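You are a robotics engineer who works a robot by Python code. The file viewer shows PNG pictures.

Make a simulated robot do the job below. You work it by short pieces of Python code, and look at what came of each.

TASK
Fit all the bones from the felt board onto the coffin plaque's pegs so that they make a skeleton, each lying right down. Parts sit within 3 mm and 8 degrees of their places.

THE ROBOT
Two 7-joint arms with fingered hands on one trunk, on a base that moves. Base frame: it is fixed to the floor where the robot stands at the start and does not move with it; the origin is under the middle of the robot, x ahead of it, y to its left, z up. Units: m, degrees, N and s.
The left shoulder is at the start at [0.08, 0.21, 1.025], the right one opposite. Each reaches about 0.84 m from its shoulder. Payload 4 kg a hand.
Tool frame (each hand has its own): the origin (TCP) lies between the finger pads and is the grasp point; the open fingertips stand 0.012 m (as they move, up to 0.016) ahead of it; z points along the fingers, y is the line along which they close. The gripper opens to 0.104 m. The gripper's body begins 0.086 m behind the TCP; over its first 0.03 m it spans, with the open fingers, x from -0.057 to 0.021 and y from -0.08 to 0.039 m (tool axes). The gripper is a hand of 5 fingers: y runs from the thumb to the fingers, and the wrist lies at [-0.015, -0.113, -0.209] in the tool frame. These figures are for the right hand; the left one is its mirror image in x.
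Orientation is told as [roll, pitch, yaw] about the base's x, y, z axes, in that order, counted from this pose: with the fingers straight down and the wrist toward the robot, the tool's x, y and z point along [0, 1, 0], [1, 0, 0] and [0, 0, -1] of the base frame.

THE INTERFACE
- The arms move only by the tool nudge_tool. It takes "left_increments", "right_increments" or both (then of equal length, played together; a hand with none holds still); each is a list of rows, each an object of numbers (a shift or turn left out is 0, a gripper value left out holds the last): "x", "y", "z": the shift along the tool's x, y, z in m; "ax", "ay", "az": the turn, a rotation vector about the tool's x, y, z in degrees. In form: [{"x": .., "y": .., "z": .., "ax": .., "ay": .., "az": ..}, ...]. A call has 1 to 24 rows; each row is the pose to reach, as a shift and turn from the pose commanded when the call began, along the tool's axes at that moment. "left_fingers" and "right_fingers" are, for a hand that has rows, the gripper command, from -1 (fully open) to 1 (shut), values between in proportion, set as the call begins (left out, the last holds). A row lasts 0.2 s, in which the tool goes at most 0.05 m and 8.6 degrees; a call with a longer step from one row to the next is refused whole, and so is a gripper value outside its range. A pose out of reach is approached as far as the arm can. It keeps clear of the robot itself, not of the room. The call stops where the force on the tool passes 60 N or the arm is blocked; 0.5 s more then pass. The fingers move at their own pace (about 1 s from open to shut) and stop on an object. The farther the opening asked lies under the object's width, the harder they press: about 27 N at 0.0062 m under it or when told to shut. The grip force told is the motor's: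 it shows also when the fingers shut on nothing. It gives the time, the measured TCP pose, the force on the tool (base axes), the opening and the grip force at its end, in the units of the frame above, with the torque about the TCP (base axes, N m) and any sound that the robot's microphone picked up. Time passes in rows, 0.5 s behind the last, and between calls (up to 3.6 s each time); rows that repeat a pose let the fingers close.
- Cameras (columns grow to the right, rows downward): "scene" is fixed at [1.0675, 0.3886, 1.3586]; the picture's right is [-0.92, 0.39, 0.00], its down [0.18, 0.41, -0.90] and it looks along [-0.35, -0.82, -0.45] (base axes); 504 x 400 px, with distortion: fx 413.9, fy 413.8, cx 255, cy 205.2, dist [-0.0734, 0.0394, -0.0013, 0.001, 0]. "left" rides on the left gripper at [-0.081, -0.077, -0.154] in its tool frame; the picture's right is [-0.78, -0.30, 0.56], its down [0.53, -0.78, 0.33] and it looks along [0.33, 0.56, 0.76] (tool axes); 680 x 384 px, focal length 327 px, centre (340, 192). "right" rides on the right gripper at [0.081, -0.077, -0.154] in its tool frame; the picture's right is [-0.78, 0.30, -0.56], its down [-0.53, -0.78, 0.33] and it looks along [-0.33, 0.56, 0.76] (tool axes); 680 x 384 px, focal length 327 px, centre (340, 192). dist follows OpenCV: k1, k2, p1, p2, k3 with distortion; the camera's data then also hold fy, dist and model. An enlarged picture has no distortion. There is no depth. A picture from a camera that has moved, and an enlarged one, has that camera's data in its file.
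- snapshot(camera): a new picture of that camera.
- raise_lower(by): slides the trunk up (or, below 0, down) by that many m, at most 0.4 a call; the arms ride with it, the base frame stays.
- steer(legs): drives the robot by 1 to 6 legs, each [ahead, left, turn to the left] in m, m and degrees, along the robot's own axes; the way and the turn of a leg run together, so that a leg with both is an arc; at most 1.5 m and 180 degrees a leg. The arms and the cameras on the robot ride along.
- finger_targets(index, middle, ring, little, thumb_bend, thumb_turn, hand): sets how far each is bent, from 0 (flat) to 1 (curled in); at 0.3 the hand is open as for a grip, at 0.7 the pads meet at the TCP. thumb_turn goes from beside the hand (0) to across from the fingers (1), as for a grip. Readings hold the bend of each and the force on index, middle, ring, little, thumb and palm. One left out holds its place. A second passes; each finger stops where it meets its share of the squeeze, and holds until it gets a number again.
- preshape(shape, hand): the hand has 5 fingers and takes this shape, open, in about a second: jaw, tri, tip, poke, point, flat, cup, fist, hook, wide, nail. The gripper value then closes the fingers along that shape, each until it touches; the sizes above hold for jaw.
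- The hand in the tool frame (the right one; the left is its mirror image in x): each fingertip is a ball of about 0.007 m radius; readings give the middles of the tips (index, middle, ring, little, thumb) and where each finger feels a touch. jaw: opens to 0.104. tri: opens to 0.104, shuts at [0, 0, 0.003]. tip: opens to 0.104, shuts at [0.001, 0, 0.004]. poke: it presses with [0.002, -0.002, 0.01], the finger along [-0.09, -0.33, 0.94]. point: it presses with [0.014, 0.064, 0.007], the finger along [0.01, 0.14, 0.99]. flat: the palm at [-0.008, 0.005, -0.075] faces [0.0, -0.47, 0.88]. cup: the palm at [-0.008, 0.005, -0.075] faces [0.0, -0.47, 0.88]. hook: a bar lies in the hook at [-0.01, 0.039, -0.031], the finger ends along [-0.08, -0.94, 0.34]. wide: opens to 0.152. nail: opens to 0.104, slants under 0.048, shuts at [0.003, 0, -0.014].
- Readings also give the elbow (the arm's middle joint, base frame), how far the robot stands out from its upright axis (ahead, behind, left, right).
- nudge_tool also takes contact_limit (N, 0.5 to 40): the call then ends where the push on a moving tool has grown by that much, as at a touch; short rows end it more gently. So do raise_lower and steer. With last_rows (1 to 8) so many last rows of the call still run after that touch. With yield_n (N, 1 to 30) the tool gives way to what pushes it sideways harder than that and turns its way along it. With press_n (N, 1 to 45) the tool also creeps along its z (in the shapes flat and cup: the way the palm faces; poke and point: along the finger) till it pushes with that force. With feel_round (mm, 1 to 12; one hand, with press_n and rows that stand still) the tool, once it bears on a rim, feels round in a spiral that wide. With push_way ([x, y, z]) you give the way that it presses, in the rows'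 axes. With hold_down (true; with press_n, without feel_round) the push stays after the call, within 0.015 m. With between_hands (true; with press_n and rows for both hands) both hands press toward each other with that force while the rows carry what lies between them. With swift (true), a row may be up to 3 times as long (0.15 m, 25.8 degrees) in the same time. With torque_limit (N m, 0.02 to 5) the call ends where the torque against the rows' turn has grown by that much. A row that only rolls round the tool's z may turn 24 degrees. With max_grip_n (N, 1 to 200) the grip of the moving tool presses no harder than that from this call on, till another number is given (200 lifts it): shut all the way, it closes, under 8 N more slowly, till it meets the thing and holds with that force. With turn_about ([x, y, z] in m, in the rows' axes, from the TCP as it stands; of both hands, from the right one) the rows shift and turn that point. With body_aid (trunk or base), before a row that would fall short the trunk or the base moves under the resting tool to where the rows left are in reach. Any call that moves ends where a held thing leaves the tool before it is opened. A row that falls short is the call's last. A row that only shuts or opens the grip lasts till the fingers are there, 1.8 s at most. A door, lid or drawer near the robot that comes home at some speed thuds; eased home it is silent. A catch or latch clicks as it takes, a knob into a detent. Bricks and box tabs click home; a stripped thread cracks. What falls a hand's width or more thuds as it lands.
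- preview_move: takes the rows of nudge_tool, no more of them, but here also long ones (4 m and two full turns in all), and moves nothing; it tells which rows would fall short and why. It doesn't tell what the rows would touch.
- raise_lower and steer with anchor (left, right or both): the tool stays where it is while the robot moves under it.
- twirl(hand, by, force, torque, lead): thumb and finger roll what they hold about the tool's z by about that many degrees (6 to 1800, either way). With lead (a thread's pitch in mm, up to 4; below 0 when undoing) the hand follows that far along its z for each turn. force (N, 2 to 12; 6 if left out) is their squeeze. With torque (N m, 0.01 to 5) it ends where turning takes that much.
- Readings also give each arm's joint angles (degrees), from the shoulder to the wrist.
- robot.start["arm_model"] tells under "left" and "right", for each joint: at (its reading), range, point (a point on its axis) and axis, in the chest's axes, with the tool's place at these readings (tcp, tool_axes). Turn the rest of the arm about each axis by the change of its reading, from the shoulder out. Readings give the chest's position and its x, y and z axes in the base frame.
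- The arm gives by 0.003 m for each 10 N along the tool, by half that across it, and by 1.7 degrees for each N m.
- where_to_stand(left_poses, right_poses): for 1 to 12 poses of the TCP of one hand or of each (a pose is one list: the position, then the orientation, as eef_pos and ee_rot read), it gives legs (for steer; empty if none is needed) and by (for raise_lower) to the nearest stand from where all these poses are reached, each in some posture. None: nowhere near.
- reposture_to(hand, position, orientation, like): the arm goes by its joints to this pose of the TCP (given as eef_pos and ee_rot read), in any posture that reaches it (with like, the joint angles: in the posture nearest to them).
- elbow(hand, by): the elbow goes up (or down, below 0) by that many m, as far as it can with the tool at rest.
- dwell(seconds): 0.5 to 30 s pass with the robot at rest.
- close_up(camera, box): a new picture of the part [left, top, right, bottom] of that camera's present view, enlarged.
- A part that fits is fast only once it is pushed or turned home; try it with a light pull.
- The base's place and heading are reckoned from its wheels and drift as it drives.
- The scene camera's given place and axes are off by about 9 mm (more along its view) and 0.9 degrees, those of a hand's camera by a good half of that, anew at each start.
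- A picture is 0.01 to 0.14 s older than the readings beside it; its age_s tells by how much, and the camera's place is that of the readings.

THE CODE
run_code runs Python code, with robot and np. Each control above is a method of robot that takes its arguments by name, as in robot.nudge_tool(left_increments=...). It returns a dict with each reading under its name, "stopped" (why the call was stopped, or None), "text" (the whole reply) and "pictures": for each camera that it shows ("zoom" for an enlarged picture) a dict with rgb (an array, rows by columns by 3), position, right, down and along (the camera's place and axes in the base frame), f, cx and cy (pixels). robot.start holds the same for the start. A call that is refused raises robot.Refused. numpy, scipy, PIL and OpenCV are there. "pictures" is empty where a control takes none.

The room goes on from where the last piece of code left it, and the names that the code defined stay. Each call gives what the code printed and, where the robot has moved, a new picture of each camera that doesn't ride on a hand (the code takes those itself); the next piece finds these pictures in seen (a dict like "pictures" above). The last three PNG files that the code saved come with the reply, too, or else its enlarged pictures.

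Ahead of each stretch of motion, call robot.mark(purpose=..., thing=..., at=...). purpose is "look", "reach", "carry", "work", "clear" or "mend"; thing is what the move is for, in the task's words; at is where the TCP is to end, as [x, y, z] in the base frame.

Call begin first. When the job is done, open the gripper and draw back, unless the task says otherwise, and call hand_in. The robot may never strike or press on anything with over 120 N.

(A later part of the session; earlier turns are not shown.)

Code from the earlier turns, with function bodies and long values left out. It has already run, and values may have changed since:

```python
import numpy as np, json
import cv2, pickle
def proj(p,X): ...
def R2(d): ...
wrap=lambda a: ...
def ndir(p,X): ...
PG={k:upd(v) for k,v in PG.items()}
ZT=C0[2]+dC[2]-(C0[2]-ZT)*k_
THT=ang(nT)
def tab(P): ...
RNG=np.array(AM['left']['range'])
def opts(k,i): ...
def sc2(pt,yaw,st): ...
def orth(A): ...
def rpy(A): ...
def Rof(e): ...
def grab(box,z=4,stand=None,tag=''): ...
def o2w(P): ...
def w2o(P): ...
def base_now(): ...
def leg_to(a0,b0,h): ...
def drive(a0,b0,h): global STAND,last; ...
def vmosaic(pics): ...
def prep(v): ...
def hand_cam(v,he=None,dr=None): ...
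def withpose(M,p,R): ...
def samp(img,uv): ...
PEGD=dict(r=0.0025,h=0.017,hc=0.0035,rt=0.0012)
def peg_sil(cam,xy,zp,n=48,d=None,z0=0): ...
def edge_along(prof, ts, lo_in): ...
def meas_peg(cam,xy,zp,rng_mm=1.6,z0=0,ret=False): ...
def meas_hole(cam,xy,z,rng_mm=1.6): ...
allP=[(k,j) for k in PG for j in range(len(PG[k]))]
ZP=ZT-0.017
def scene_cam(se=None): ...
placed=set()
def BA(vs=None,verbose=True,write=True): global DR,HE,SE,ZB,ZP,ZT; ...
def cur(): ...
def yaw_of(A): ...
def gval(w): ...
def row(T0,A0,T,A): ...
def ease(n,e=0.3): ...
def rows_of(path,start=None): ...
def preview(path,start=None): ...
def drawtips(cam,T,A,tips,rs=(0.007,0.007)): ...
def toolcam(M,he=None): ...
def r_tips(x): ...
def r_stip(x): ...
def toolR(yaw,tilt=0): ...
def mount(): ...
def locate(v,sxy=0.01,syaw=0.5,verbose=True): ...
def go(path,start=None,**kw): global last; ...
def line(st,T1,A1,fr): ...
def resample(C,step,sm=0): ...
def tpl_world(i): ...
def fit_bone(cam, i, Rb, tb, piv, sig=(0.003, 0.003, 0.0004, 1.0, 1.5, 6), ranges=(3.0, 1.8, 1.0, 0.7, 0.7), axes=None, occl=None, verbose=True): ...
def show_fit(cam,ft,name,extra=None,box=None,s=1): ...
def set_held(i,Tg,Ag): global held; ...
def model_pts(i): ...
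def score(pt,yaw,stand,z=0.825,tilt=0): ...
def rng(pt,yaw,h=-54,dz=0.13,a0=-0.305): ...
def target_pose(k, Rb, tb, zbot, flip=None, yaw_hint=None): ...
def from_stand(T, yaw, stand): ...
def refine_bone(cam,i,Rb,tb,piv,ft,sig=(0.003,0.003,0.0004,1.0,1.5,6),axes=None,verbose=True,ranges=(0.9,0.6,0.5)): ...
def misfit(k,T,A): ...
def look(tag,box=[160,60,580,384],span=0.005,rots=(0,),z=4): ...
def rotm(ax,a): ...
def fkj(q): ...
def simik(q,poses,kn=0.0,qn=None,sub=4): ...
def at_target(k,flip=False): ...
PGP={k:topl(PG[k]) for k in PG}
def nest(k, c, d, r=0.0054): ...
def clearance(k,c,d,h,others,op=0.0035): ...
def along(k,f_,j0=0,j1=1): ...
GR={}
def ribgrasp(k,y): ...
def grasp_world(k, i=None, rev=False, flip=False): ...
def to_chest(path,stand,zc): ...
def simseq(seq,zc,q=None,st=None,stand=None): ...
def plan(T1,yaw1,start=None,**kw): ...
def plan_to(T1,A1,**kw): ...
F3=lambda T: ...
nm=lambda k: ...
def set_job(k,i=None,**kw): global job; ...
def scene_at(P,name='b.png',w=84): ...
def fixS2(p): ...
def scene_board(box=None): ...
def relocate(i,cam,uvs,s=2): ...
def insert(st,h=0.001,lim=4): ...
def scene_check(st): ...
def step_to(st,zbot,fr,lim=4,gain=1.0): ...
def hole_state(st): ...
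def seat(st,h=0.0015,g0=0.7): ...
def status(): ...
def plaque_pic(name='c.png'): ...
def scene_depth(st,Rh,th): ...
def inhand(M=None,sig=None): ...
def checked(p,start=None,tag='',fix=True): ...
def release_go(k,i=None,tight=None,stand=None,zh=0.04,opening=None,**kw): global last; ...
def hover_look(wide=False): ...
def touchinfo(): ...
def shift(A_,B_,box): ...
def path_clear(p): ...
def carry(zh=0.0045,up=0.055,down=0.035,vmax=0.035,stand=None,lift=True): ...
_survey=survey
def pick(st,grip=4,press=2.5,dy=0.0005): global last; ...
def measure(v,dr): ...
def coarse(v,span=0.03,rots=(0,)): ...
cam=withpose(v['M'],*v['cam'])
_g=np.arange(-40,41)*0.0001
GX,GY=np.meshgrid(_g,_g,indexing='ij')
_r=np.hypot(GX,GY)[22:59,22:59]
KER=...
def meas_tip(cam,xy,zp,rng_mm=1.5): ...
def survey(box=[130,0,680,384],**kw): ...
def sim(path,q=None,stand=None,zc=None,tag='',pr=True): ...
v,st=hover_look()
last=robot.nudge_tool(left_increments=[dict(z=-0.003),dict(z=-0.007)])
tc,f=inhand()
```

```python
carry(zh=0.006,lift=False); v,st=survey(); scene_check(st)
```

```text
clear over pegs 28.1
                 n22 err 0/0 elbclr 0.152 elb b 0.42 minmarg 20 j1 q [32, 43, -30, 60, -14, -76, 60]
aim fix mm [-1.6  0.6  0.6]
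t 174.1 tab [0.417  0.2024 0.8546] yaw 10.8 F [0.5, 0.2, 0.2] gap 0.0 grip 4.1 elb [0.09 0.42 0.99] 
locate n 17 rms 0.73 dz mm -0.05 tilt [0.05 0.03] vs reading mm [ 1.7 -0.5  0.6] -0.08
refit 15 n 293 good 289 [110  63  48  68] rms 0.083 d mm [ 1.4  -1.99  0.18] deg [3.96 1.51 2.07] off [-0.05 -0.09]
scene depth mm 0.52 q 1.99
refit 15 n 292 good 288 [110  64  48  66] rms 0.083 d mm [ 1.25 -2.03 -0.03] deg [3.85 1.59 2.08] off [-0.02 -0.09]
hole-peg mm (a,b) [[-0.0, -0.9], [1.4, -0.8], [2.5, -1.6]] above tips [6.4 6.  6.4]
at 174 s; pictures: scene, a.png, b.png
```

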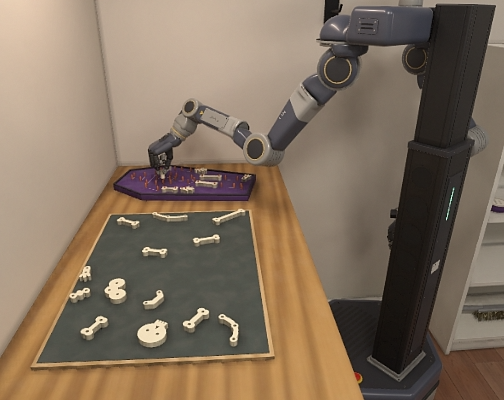

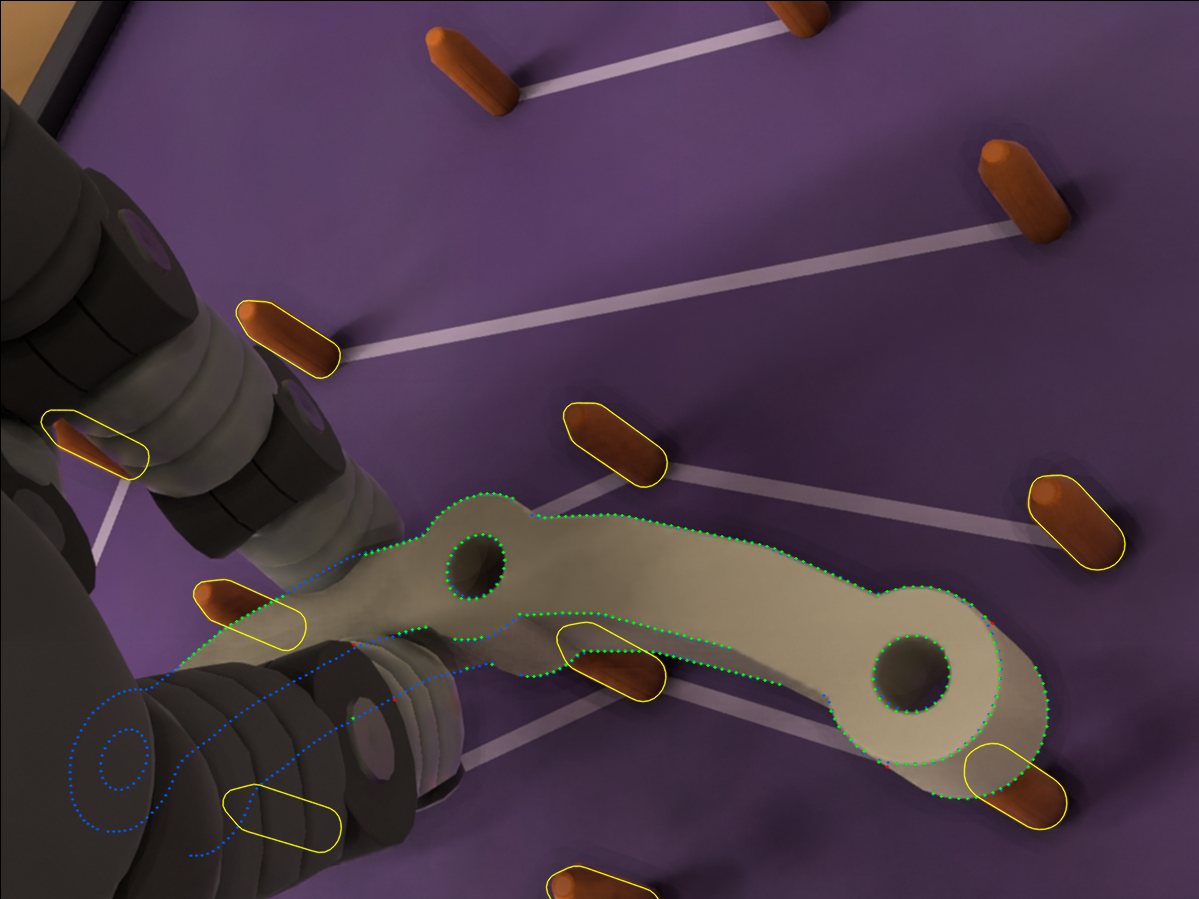

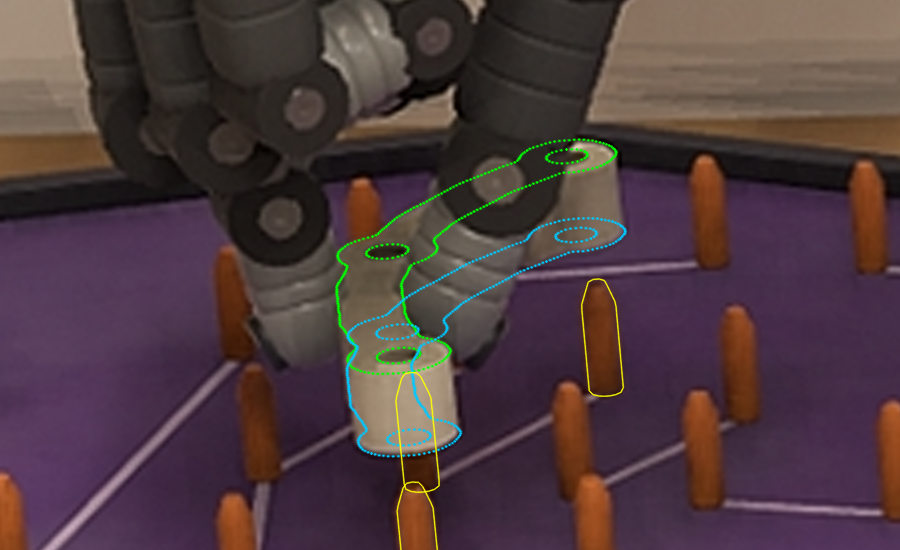

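```python
SG=(0.003,0.003,0.0003,4,4,6)
def seat(st,h=0.0015,g0=0.75):
    for it in range(4):
        e,z_=hole_state(st)
        if e<(0.0005 if it==0 else 0.0011): break
        if z_.max()<ZT-0.004: break
        v,st=step_to(st,min(z_.mean()-0.0003,ZT+(0.0003 if e<0.002 else 0.0018)),[(.7,.25),(1,.6),(1,1)],gain=g0 if(it==0 and e<0.002) else 0.9,lim=3)
        if last['stopped']: raise RuntimeError('stopped at tips')
    else: raise RuntimeError('not aligned')
    e,z_=hole_state(st); D=z_.mean()-ZP-h; top=z_.mean()-ZT
    d=[x_ for x_ in(top+0.0012,top+0.0035) if 0.0005<x_<D-0.001]; b0=d[-1] if d else 0; n=max(1,int(np.ceil((D-b0)/0.0045))); d+=list(b0+(D-b0)*np.arange(1,n+1)/n)
    v,st=step_to(st,ZP+h,[(1,x_/D) for x_ in d],lim=4,gain=0.8)
    e,z_=hole_state(st)
    if z_.max()>ZP+h+0.003: scene_check(st); raise RuntimeError('not down')
    return v,st
v,st=seat(st,h=0.004); scene_check(st)
```

```text
t 175.2 tab [0.4168 0.2032 0.8505] yaw 8.9 F [-0.4, 0.4, 0.1] gap 0.0 grip 3.9 elb [0.09 0.42 0.99] 
locate n 17 rms 0.85 dz mm -0.72 tilt [0.06 0.08] vs reading mm [ 0.8 -0.6  0.5] -0.09
refit 15 n 285 good 279 [110  62  48  59] rms 0.08 d mm [ 1.25 -2.04 -0.03] deg [3.88 1.59 2.08] off [-0.01 -0.1 ]
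scene depth mm 0.11 q 1.98
hole-peg mm (a,b) [[0.08, -0.21], [0.09, -0.31], [-0.0, -0.36]] above tips [2.  1.8 1.7]
err mm [ 0.09 -0.36  0.05] deg [0.05 0.25 0.05]
t 177.2 tab [0.4175 0.2026 0.8362] yaw 9.0 F [0.0, -1.4, 0.3] gap 0.0 grip 4.4 elb [0.08 0.43 0.98] 
locate n 15 rms 0.69 dz mm 0.7 tilt [-0.01  0.  ] vs reading mm [0.7 1.  0.5] -0.14
refit 15 n 256 good 250 [109  67  48  26] rms 0.081 d mm [ 1.   -2.16  0.05] deg [ 4.09 -0.45  1.79] off [-0.01 -0.08]
scene depth mm -0.04 q 1.82
hole-peg mm (a,b) [[0.16, -0.11], [0.29, -0.16], [0.29, -0.24]] above tips [-13.6 -11.8 -10.4]
err mm [0.22 0.54 0.54] deg [-0.19 -0.48  0.01]
at 177 s; pictures: scene, a.png, b.png
```

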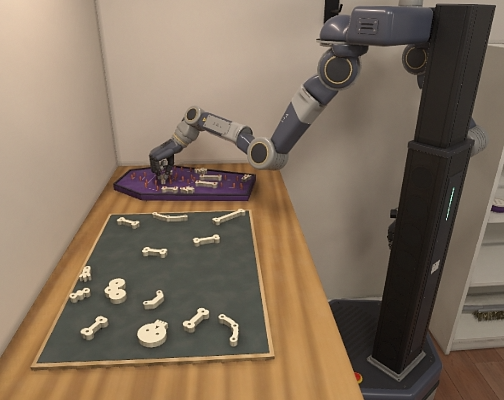

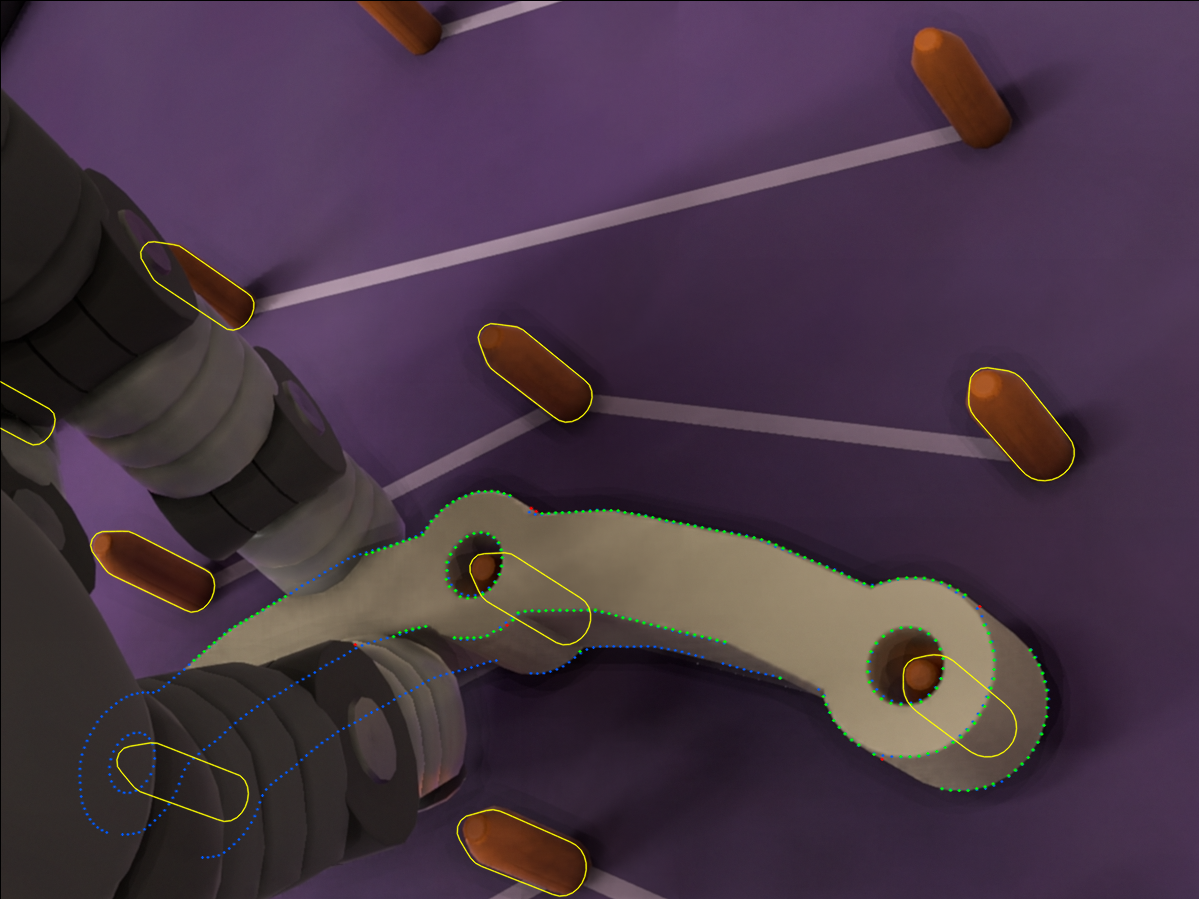

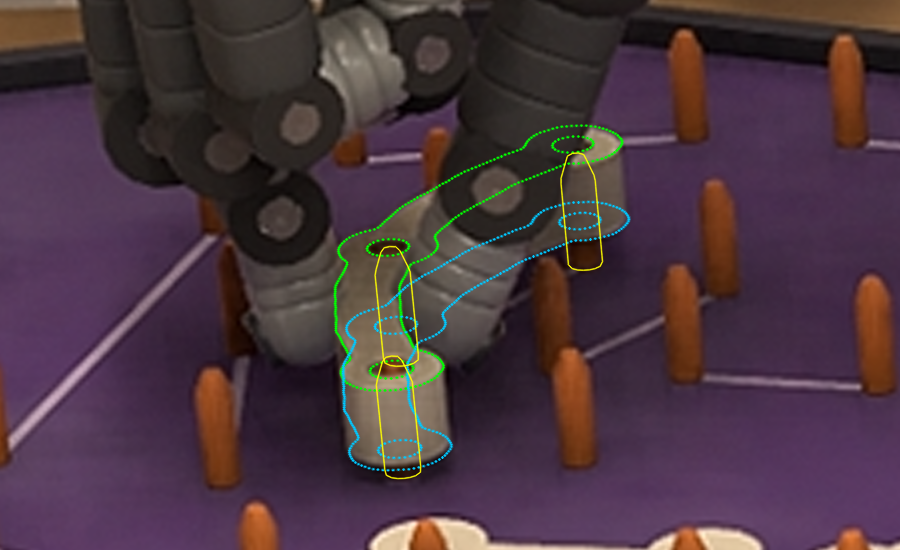

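```python
release_go('rib1',tight=0.005); job['box']=[280,140,490,300]; v,st=hover_look(); cp=plaque_pic()
```

```text
job rib1 6 pick [0.352 0.475] 88 place [0.439 0.199] 1 w 8.9
                 n18 err 0/0 elbclr 0.157 elb b 0.42 minmarg 0 j6 q [43, 34, -10, 70, -33, -112, 96]
aim fix mm [ 0.9 -1.3 -0.6]
t 179.3 tab [0.4172 0.2043 0.851 ] yaw 9.0 F [-0.3, 0.2, 0.0] gap 0.0142 grip 0.1 elb [0.08 0.42 0.98] 
                 n14 err 0/0 elbclr 0.157 elb b 0.42 minmarg 0 j6 q [43, 34, -10, 70, -33, -112, 96]
aim fix mm [ 0.3  0.3 -1.6]
t 182.6 tab [0.3514 0.4754 0.8475] yaw 88.6 F [0.1, -0.2, 0.2] gap 0.0228 grip 0.1 elb [0.06 0.46 0.97] 
refit 6 n 352 good 320 [114 112  48  46] rms 0.098 d mm [-0.89 -0.27 -0.04] deg [-0.04 -0.03 -0.01] off [-0.07 -0.1 ]
to go (tool mm) [-0.7 -1.5 26.2]
at 183 s; pictures: scene, d.png, c.png
```

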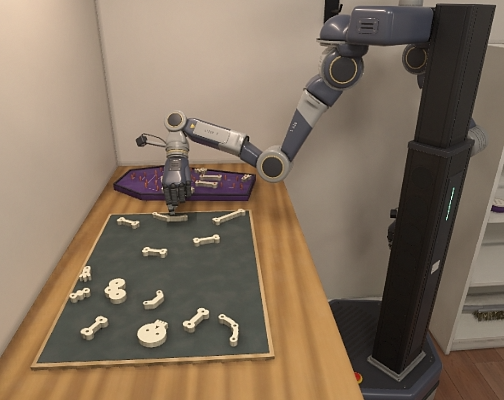

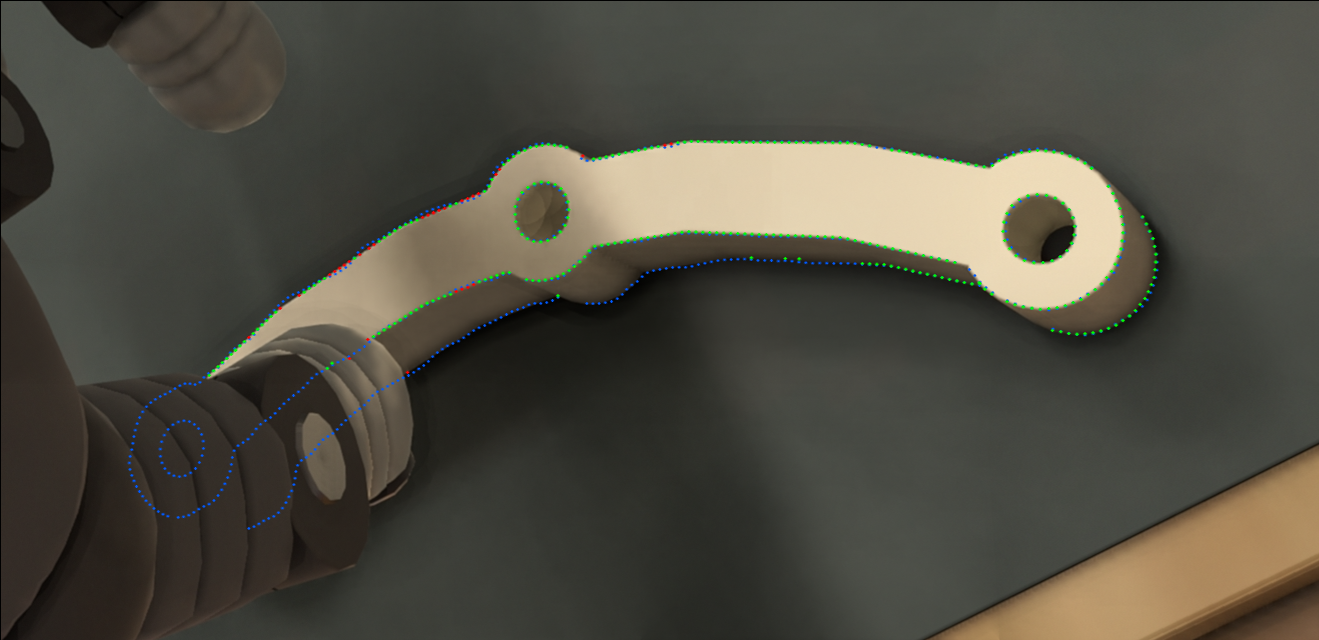

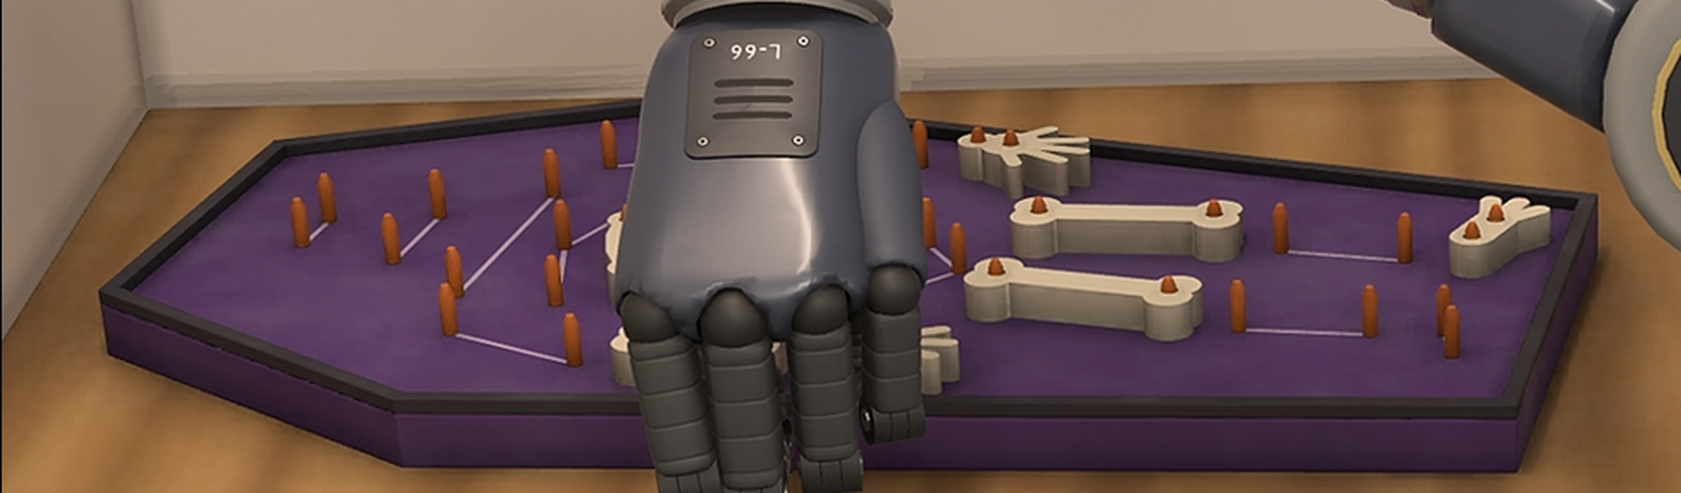

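```python
for k,oth in(('rib1',['rib2']),('rib3',['rib2']),('collar',['rib1']),('jaw',['collar']),('skull',['jaw']),('skull',[]),('jaw',['collar','skull'])):
    print(k,oth,[(h,float(clearance(k,*GR[k],h/1000,oth,op=0.003)[0])) for h in(3,5,7,9,11)])
tc,f=pick(st); carry(zh=0.007); v,st=survey(); scene_check(st)
```

```text
rib1 ['rib2'] [(3, -2.3), (5, -1.5), (7, -0.6), (9, 0.7), (11, 2.3)]
rib3 ['rib2'] [(3, -3.2), (5, -1.7), (7, -0.1), (9, 1.2), (11, 2.8)]
collar ['rib1'] [(3, -5.1), (5, -4.4), (7, -2.8), (9, -1.0), (11, 0.9)]
jaw ['collar'] [(3, -7.2), (5, -5.5), (7, -3.5), (9, -1.5), (11, 0.5)]
skull ['jaw'] [(3, -7.1), (5, -5.5), (7, -3.5), (9, -1.5), (11, 0.5)]
skull [] [(3, 10.6), (5, 10.6), (7, 10.7), (9, 10.9), (11, 11.4)]
jaw ['collar', 'skull'] [(3, -7.2), (5, -5.5), (7, -3.5), (9, -1.5), (11, 0.5)]
t 183.6 tab [0.3518 0.4735 0.8235] yaw 88.4 F [0.0, -0.3, 0.3] gap 0.0228 grip 0.1 elb [0.06 0.46 0.96] 
t 184.6 tab [0.3506 0.4751 0.8215] yaw 88.4 F [-0.8, 0.3, 0.5] gap 0.0229 grip 0.0 elb [0.05 0.46 0.96] 
  forces [0.0, 0.0, 0.0, 0.0, 0.4, 0.0] touch ['left_touch: [-, -, -, -, [-0.0022, -0.0224, 0.012]]'] tips [-0.0013, 0.0185, 0.0044] [0.0001, -0.0198, 0.0028]
t 186.4 tab [0.3507 0.4746 0.8212] yaw 88.4 F [0.1, 0.5, 1.9] gap 0.0056 grip 3.4 elb [0.05 0.46 0.96] 
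  forces [5.9, 0.1, 0.1, 0.0, 4.9, 0.0] touch ['left_touch: [[-0.0017, 0.005, 0.007], -, -, -, [-0.0001, -0.0065, 0.004]]'] tips [-0.0009, 0.0081, 0.0046] [0.001, -0.0124, 0.0027]
refit 6 n 347 good 326 [107  99  40  80] rms 0.093 d mm [ 0.37 -0.9  -0.16] deg [-0.42  0.12  4.19] off [-0.02 -0.08]
clear over pegs 26.8
                 n19 err 0/0 elbclr 0.153 elb b 0.41 minmarg 2 j6 q [32, 47, -28, 54, -8, -70, 48]
aim fix mm [-2.7 -0.1  1.5]
t 190.6 tab [0.4408 0.2004 0.8552] yaw 2.1 F [-0.2, 0.0, -0.9] gap 0.0043 grip 4.2 elb [0.1  0.41 1.  ] 
locate n 17 rms 0.82 dz mm 0.37 tilt [0.04 0.03] vs reading mm [ 0.4 -0.2  0.1] -0.01
refit 6 n 352 good 324 [103  85  48  88] rms 0.097 d mm [-0.2  -1.15 -0.15] deg [-2.    0.18  1.98] off [-0.03 -0.09]
scene depth mm -0.34 q 1.8
refit 6 n 351 good 323 [102  86  48  87] rms 0.097 d mm [-0.1  -1.07 -0.  ] deg [-1.93  0.09  1.99] off [-0.04 -0.09]
hole-peg mm (a,b) [[1.61, 1.21], [0.63, 1.03], [-0.17, 1.5]] above tips [7.2 7.2 6.4]
at 191 s; pictures: scene, d.png, a.png, b.png
```

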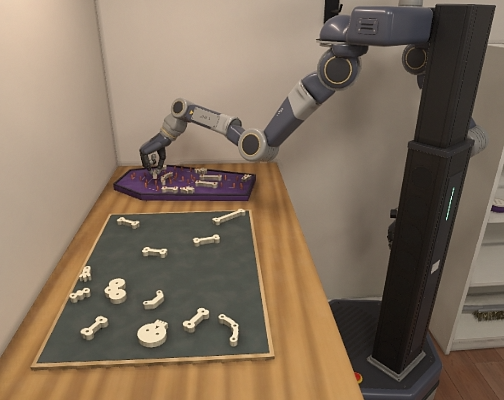

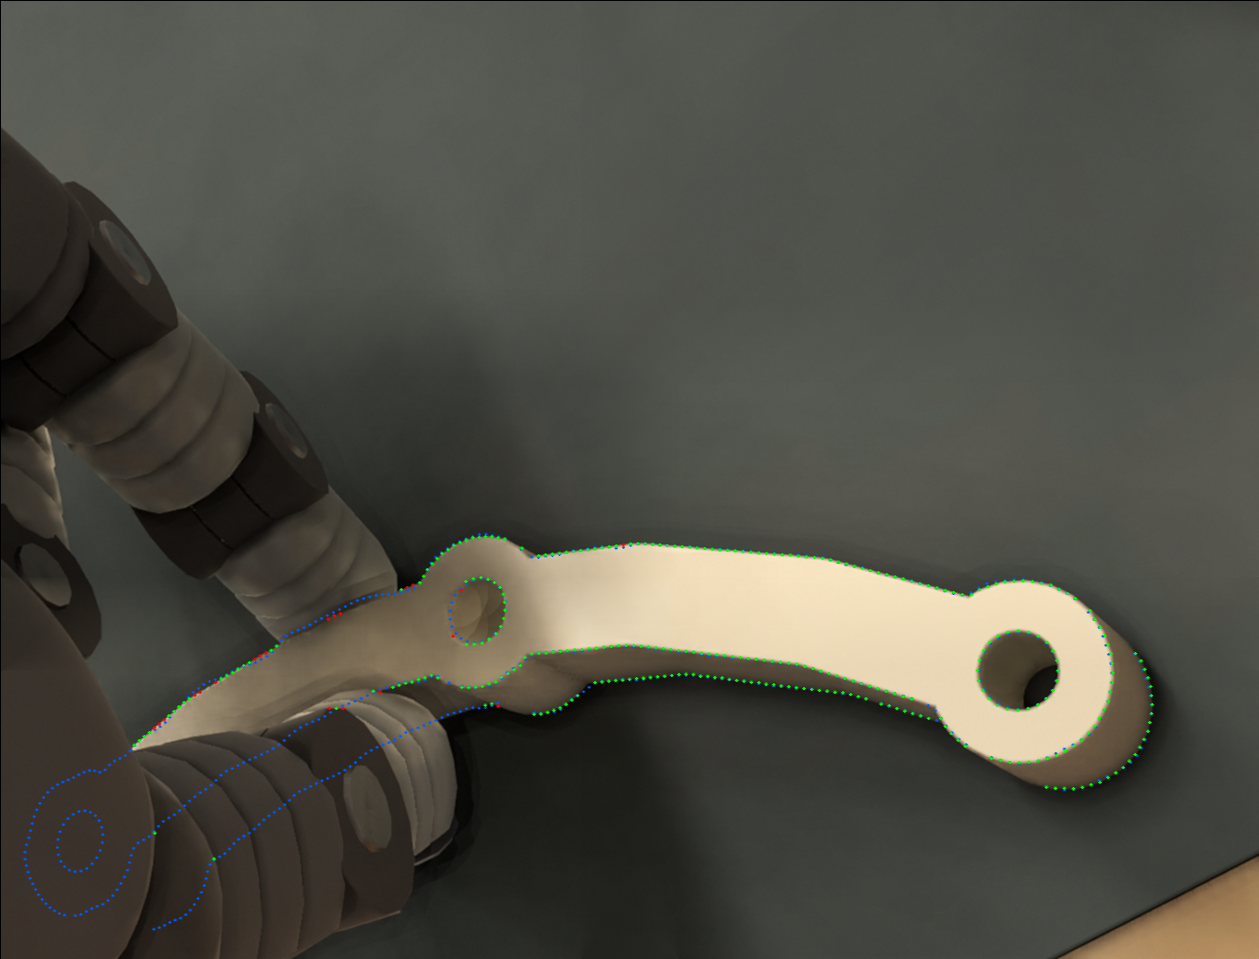

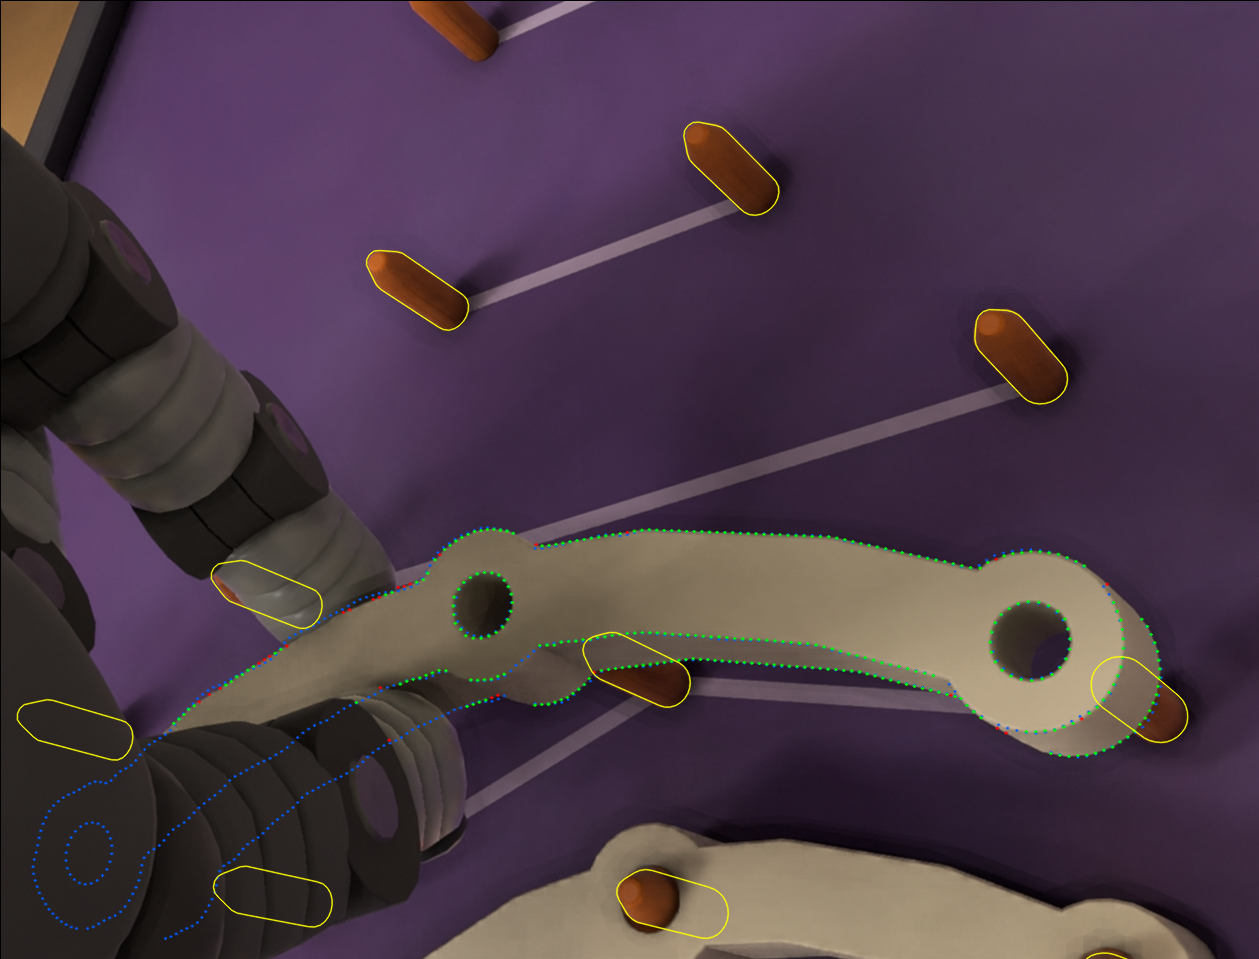

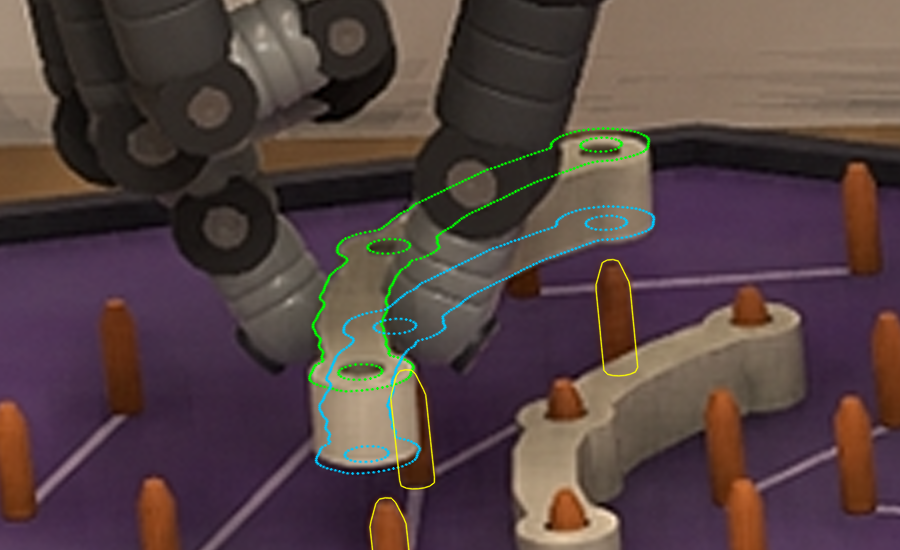

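```python
v,st=seat(st,h=0.009); touchinfo(); scene_check(st)
```

```text
t 191.5 tab [0.4395 0.1984 0.8497] yaw 3.1 F [0.5, -0.2, 0.5] gap 0.0043 grip 3.9 elb [0.11 0.41 1.01] 
locate n 17 rms 0.95 dz mm 0.34 tilt [0.1  0.05] vs reading mm [0.9 0.3 0.7] -0.13
refit 6 n 345 good 319 [103  85  48  83] rms 0.096 d mm [-0.09 -1.06  0.  ] deg [-1.93  0.16  1.97] off [-0.04 -0.09]
scene depth mm 0.18 q 1.64
hole-peg mm (a,b) [[-0.1, -0.18], [-0.32, -0.32], [-0.48, -0.24]] above tips [2.6 2.4 2.1]
err mm [-0.29 -0.36  0.69] deg [-0.17  0.22  0.25]
t 192.7 tab [0.4396 0.1979 0.8374] yaw 3.5 F [0.4, 0.4, 0.6] gap 0.0043 grip 4.2 elb [0.11 0.41 1.01] 
locate n 17 rms 0.92 dz mm 0.19 tilt [0.13 0.08] vs reading mm [1.5 0.4 2.1] -0.21
refit 6 n 325 good 297 [104  79  48  66] rms 0.099 d mm [-0.06 -1.08  0.05] deg [-1.96  0.51  2.33] off [-0.03 -0.08]
scene depth mm 0.02 q 1.82
hole-peg mm (a,b) [[0.43, -0.38], [0.17, -0.51], [-0.01, -0.41]] above tips [-8.3 -8.6 -9. ]
err mm [ 0.28 -0.58 -0.44] deg [-0.05  0.06 -0.09]
  forces [4.0, 0.0, 0.0, 0.0, 3.9, 0.0] touch ['left_touch: [[-0.0011, 0.003, 0.0039], -, -, -, [-0.001, -0.0054, 0.0033]]'] tips [-0.0009, 0.0081, 0.0046] [-0.001, -0.0118, 0.003]
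at 193 s; pictures: scene, a.png, b.png
```

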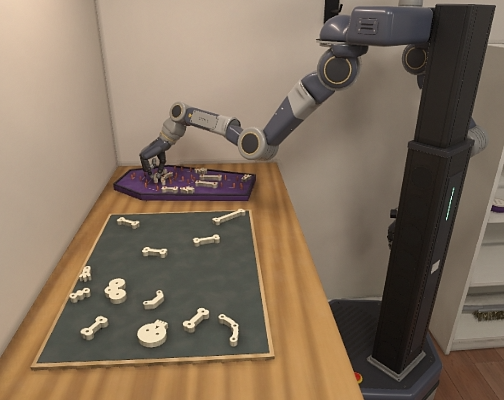

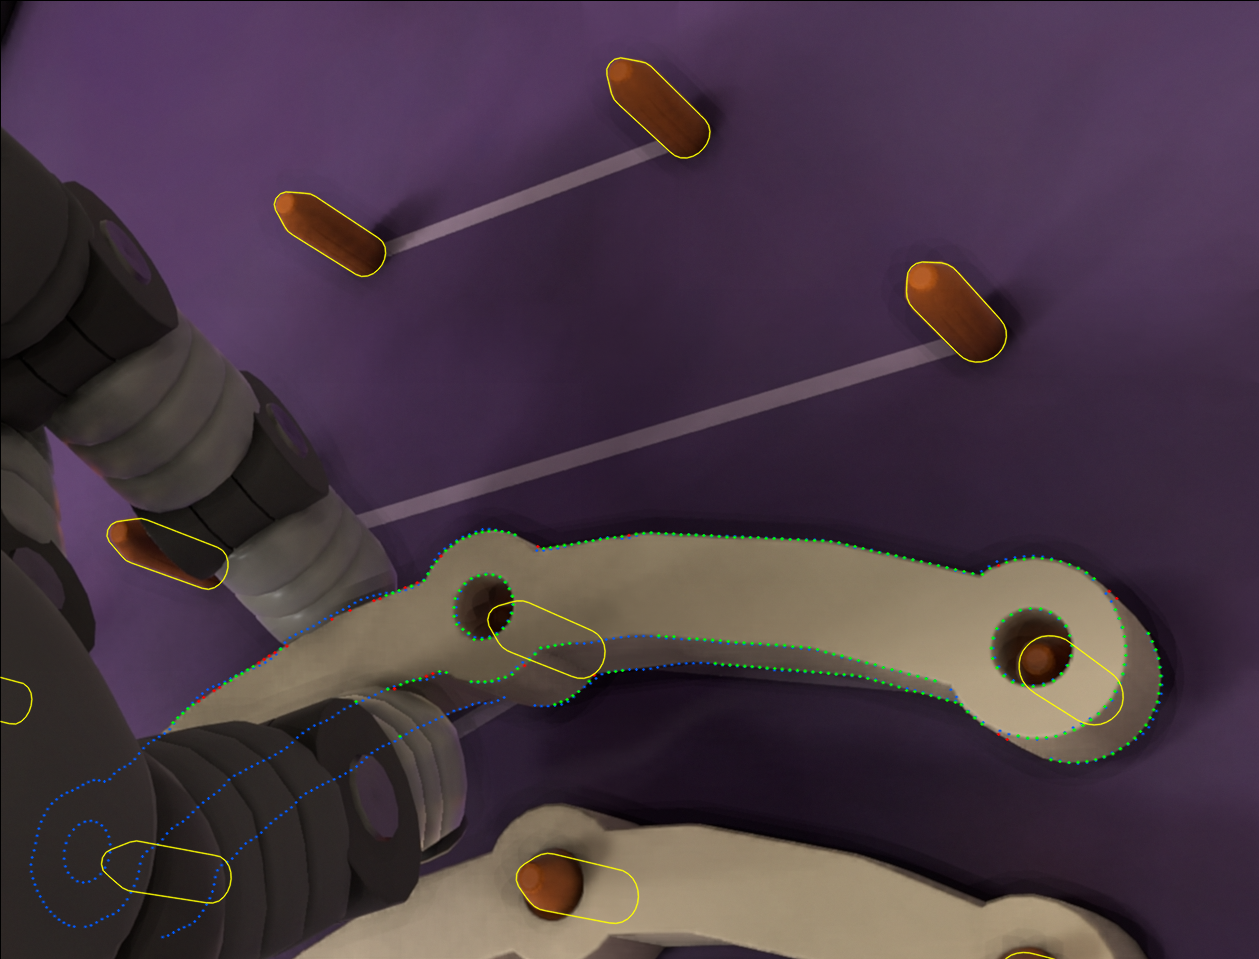

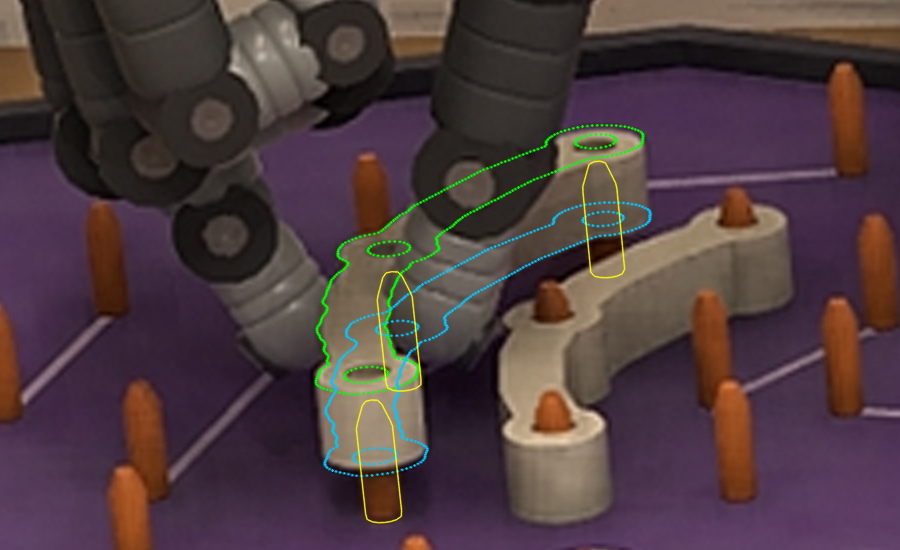

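```python
GR['collar']=(PGP['collar'].mean(0)+[0,0.016],0)
release_go('collar',tight=0.005,flip=True); job['box']=[280,130,480,300]; v,st=hover_look(); cp=plaque_pic()
```

```text
job collar 0 pick [0.209 0.483] -54 place [0.46  0.193] -13 w 10.8
                 n17 err 0/0 elbclr 0.124 elb b 0.41 minmarg 13 j6 q [87, 3, -10, 110, 38, -101, -67]
aim fix mm [-1.  -1.8 -1. ]
t 194.6 tab [0.4403 0.1993 0.8543] yaw 3.5 F [0.0, 1.2, -1.2] gap 0.0123 grip 0.3 elb [0.11 0.41 1.01] 
                 n13 err 0/0 elbclr 0.124 elb b 0.41 minmarg 13 j6 q [86, 3, -9, 110, 38, -101, -67]
aim fix mm [-0.4 -0.   0.6]
t 198.2 tab [0.2112 0.4823 0.8503] yaw -54.6 F [0.2, 0.1, 0.6] gap 0.0226 grip 0.1 elb [-0.09  0.48  0.92] 
refit 0 n 429 good 417 [152 122  26 117] rms 0.085 d mm [-0.47  0.66  0.01] deg [-0.09 -0.05  0.03] off [-0.05 -0.09]
to go (tool mm) [-1.  -2.5 28.8]
at 198 s; pictures: scene, d.png, c.png
```

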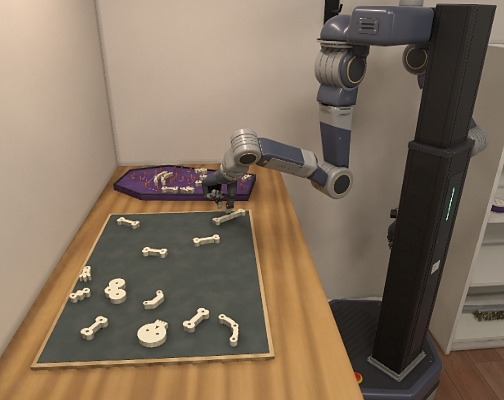

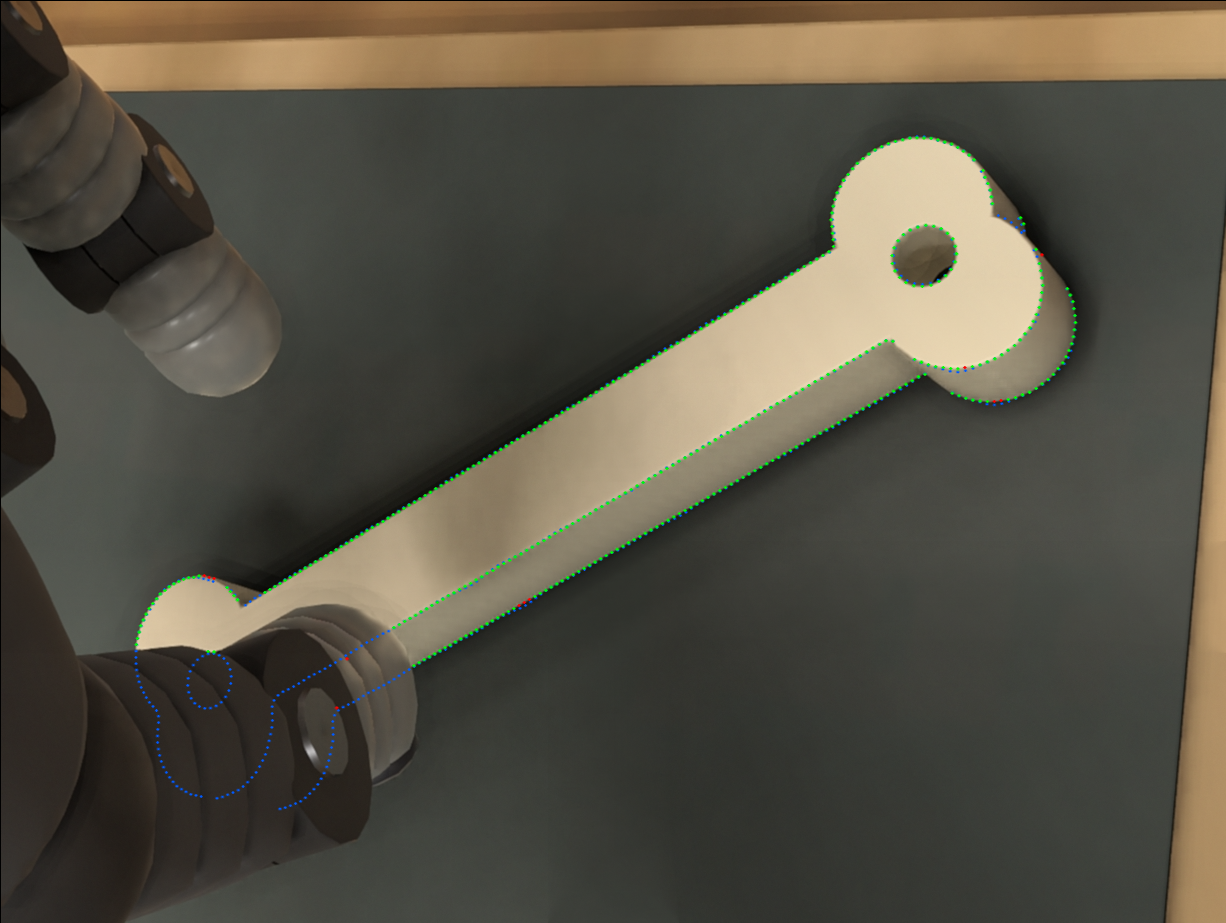

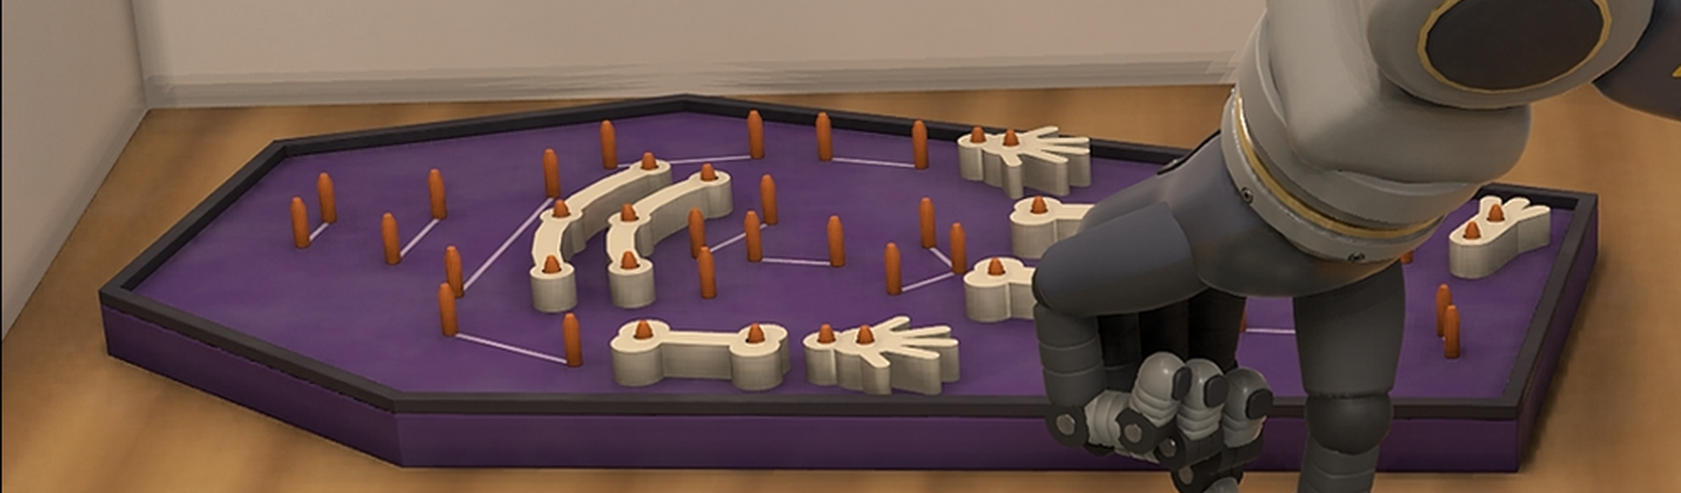

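```python
tc,f=pick(st); carry(zh=0.008); v,st=survey(); scene_check(st)
```

```text
t 199.3 tab [0.2087 0.4845 0.8224] yaw -54.3 F [0.1, 0.2, -0.1] gap 0.0226 grip 0.1 elb [-0.1   0.47  0.93] 
t 200.2 tab [0.2083 0.4844 0.8222] yaw -54.1 F [0.6, 0.0, 3.7] gap 0.0231 grip 0.0 elb [-0.1   0.47  0.93] 
  forces [0.1, 0.0, 0.1, 0.0, 2.9, 0.1] touch ['left_touch: [-, -, -, -, [-0.0027, -0.0232, 0.0119]]'] tips [-0.0001, 0.0201, 0.0041] [0.0004, -0.0198, 0.0029]
t 201.7 tab [0.2083 0.4848 0.8222] yaw -54.2 F [-0.6, 0.4, 0.2] gap 0.0046 grip 3.7 elb [-0.1   0.47  0.93] 
  forces [5.4, 0.1, 0.0, 0.0, 5.3, 0.0] touch ['left_touch: [[-0.0007, 0.004, 0.0041], -, -, -, [0.0004, -0.0073, 0.004]]'] tips [-0.0016, 0.0093, 0.0045] [0.0, -0.0128, 0.0033]
refit 0 n 356 good 345 [113 107  24 101] rms 0.076 d mm [-0.03 -1.46  0.09] deg [ 0.46 -0.26  0.14] off [-0.09 -0.08]
clear over pegs 28.2
                 n19 err 0/0 elbclr 0.125 elb b 0.42 minmarg 15 j6 q [34, 49, -23, 50, 0, -62, 28]
aim fix mm [0.3 1.  1.4]
t 206.5 tab [0.4608 0.1924 0.856 ] yaw -12.1 F [-0.3, -0.3, 0.3] gap 0.0028 grip 4.0 elb [0.11 0.41 1.01] 
locate n 15 rms 0.9 dz mm -0.45 tilt [0.09 0.08] vs reading mm [ 1.3 -0.2  0.5] -0.11
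refit 0 n 358 good 348 [125 100  24  99] rms 0.079 d mm [ 0.06 -1.94  0.23] deg [1.89 0.81 0.9 ] off [-0.14 -0.06]
scene depth mm -0.04 q 1.71
hole-peg mm (a,b) [[-0.25, 0.04], [-0.64, 0.25]] above tips [8.3 7. ]
at 207 s; pictures: scene, d.png, a.png, b.png
```

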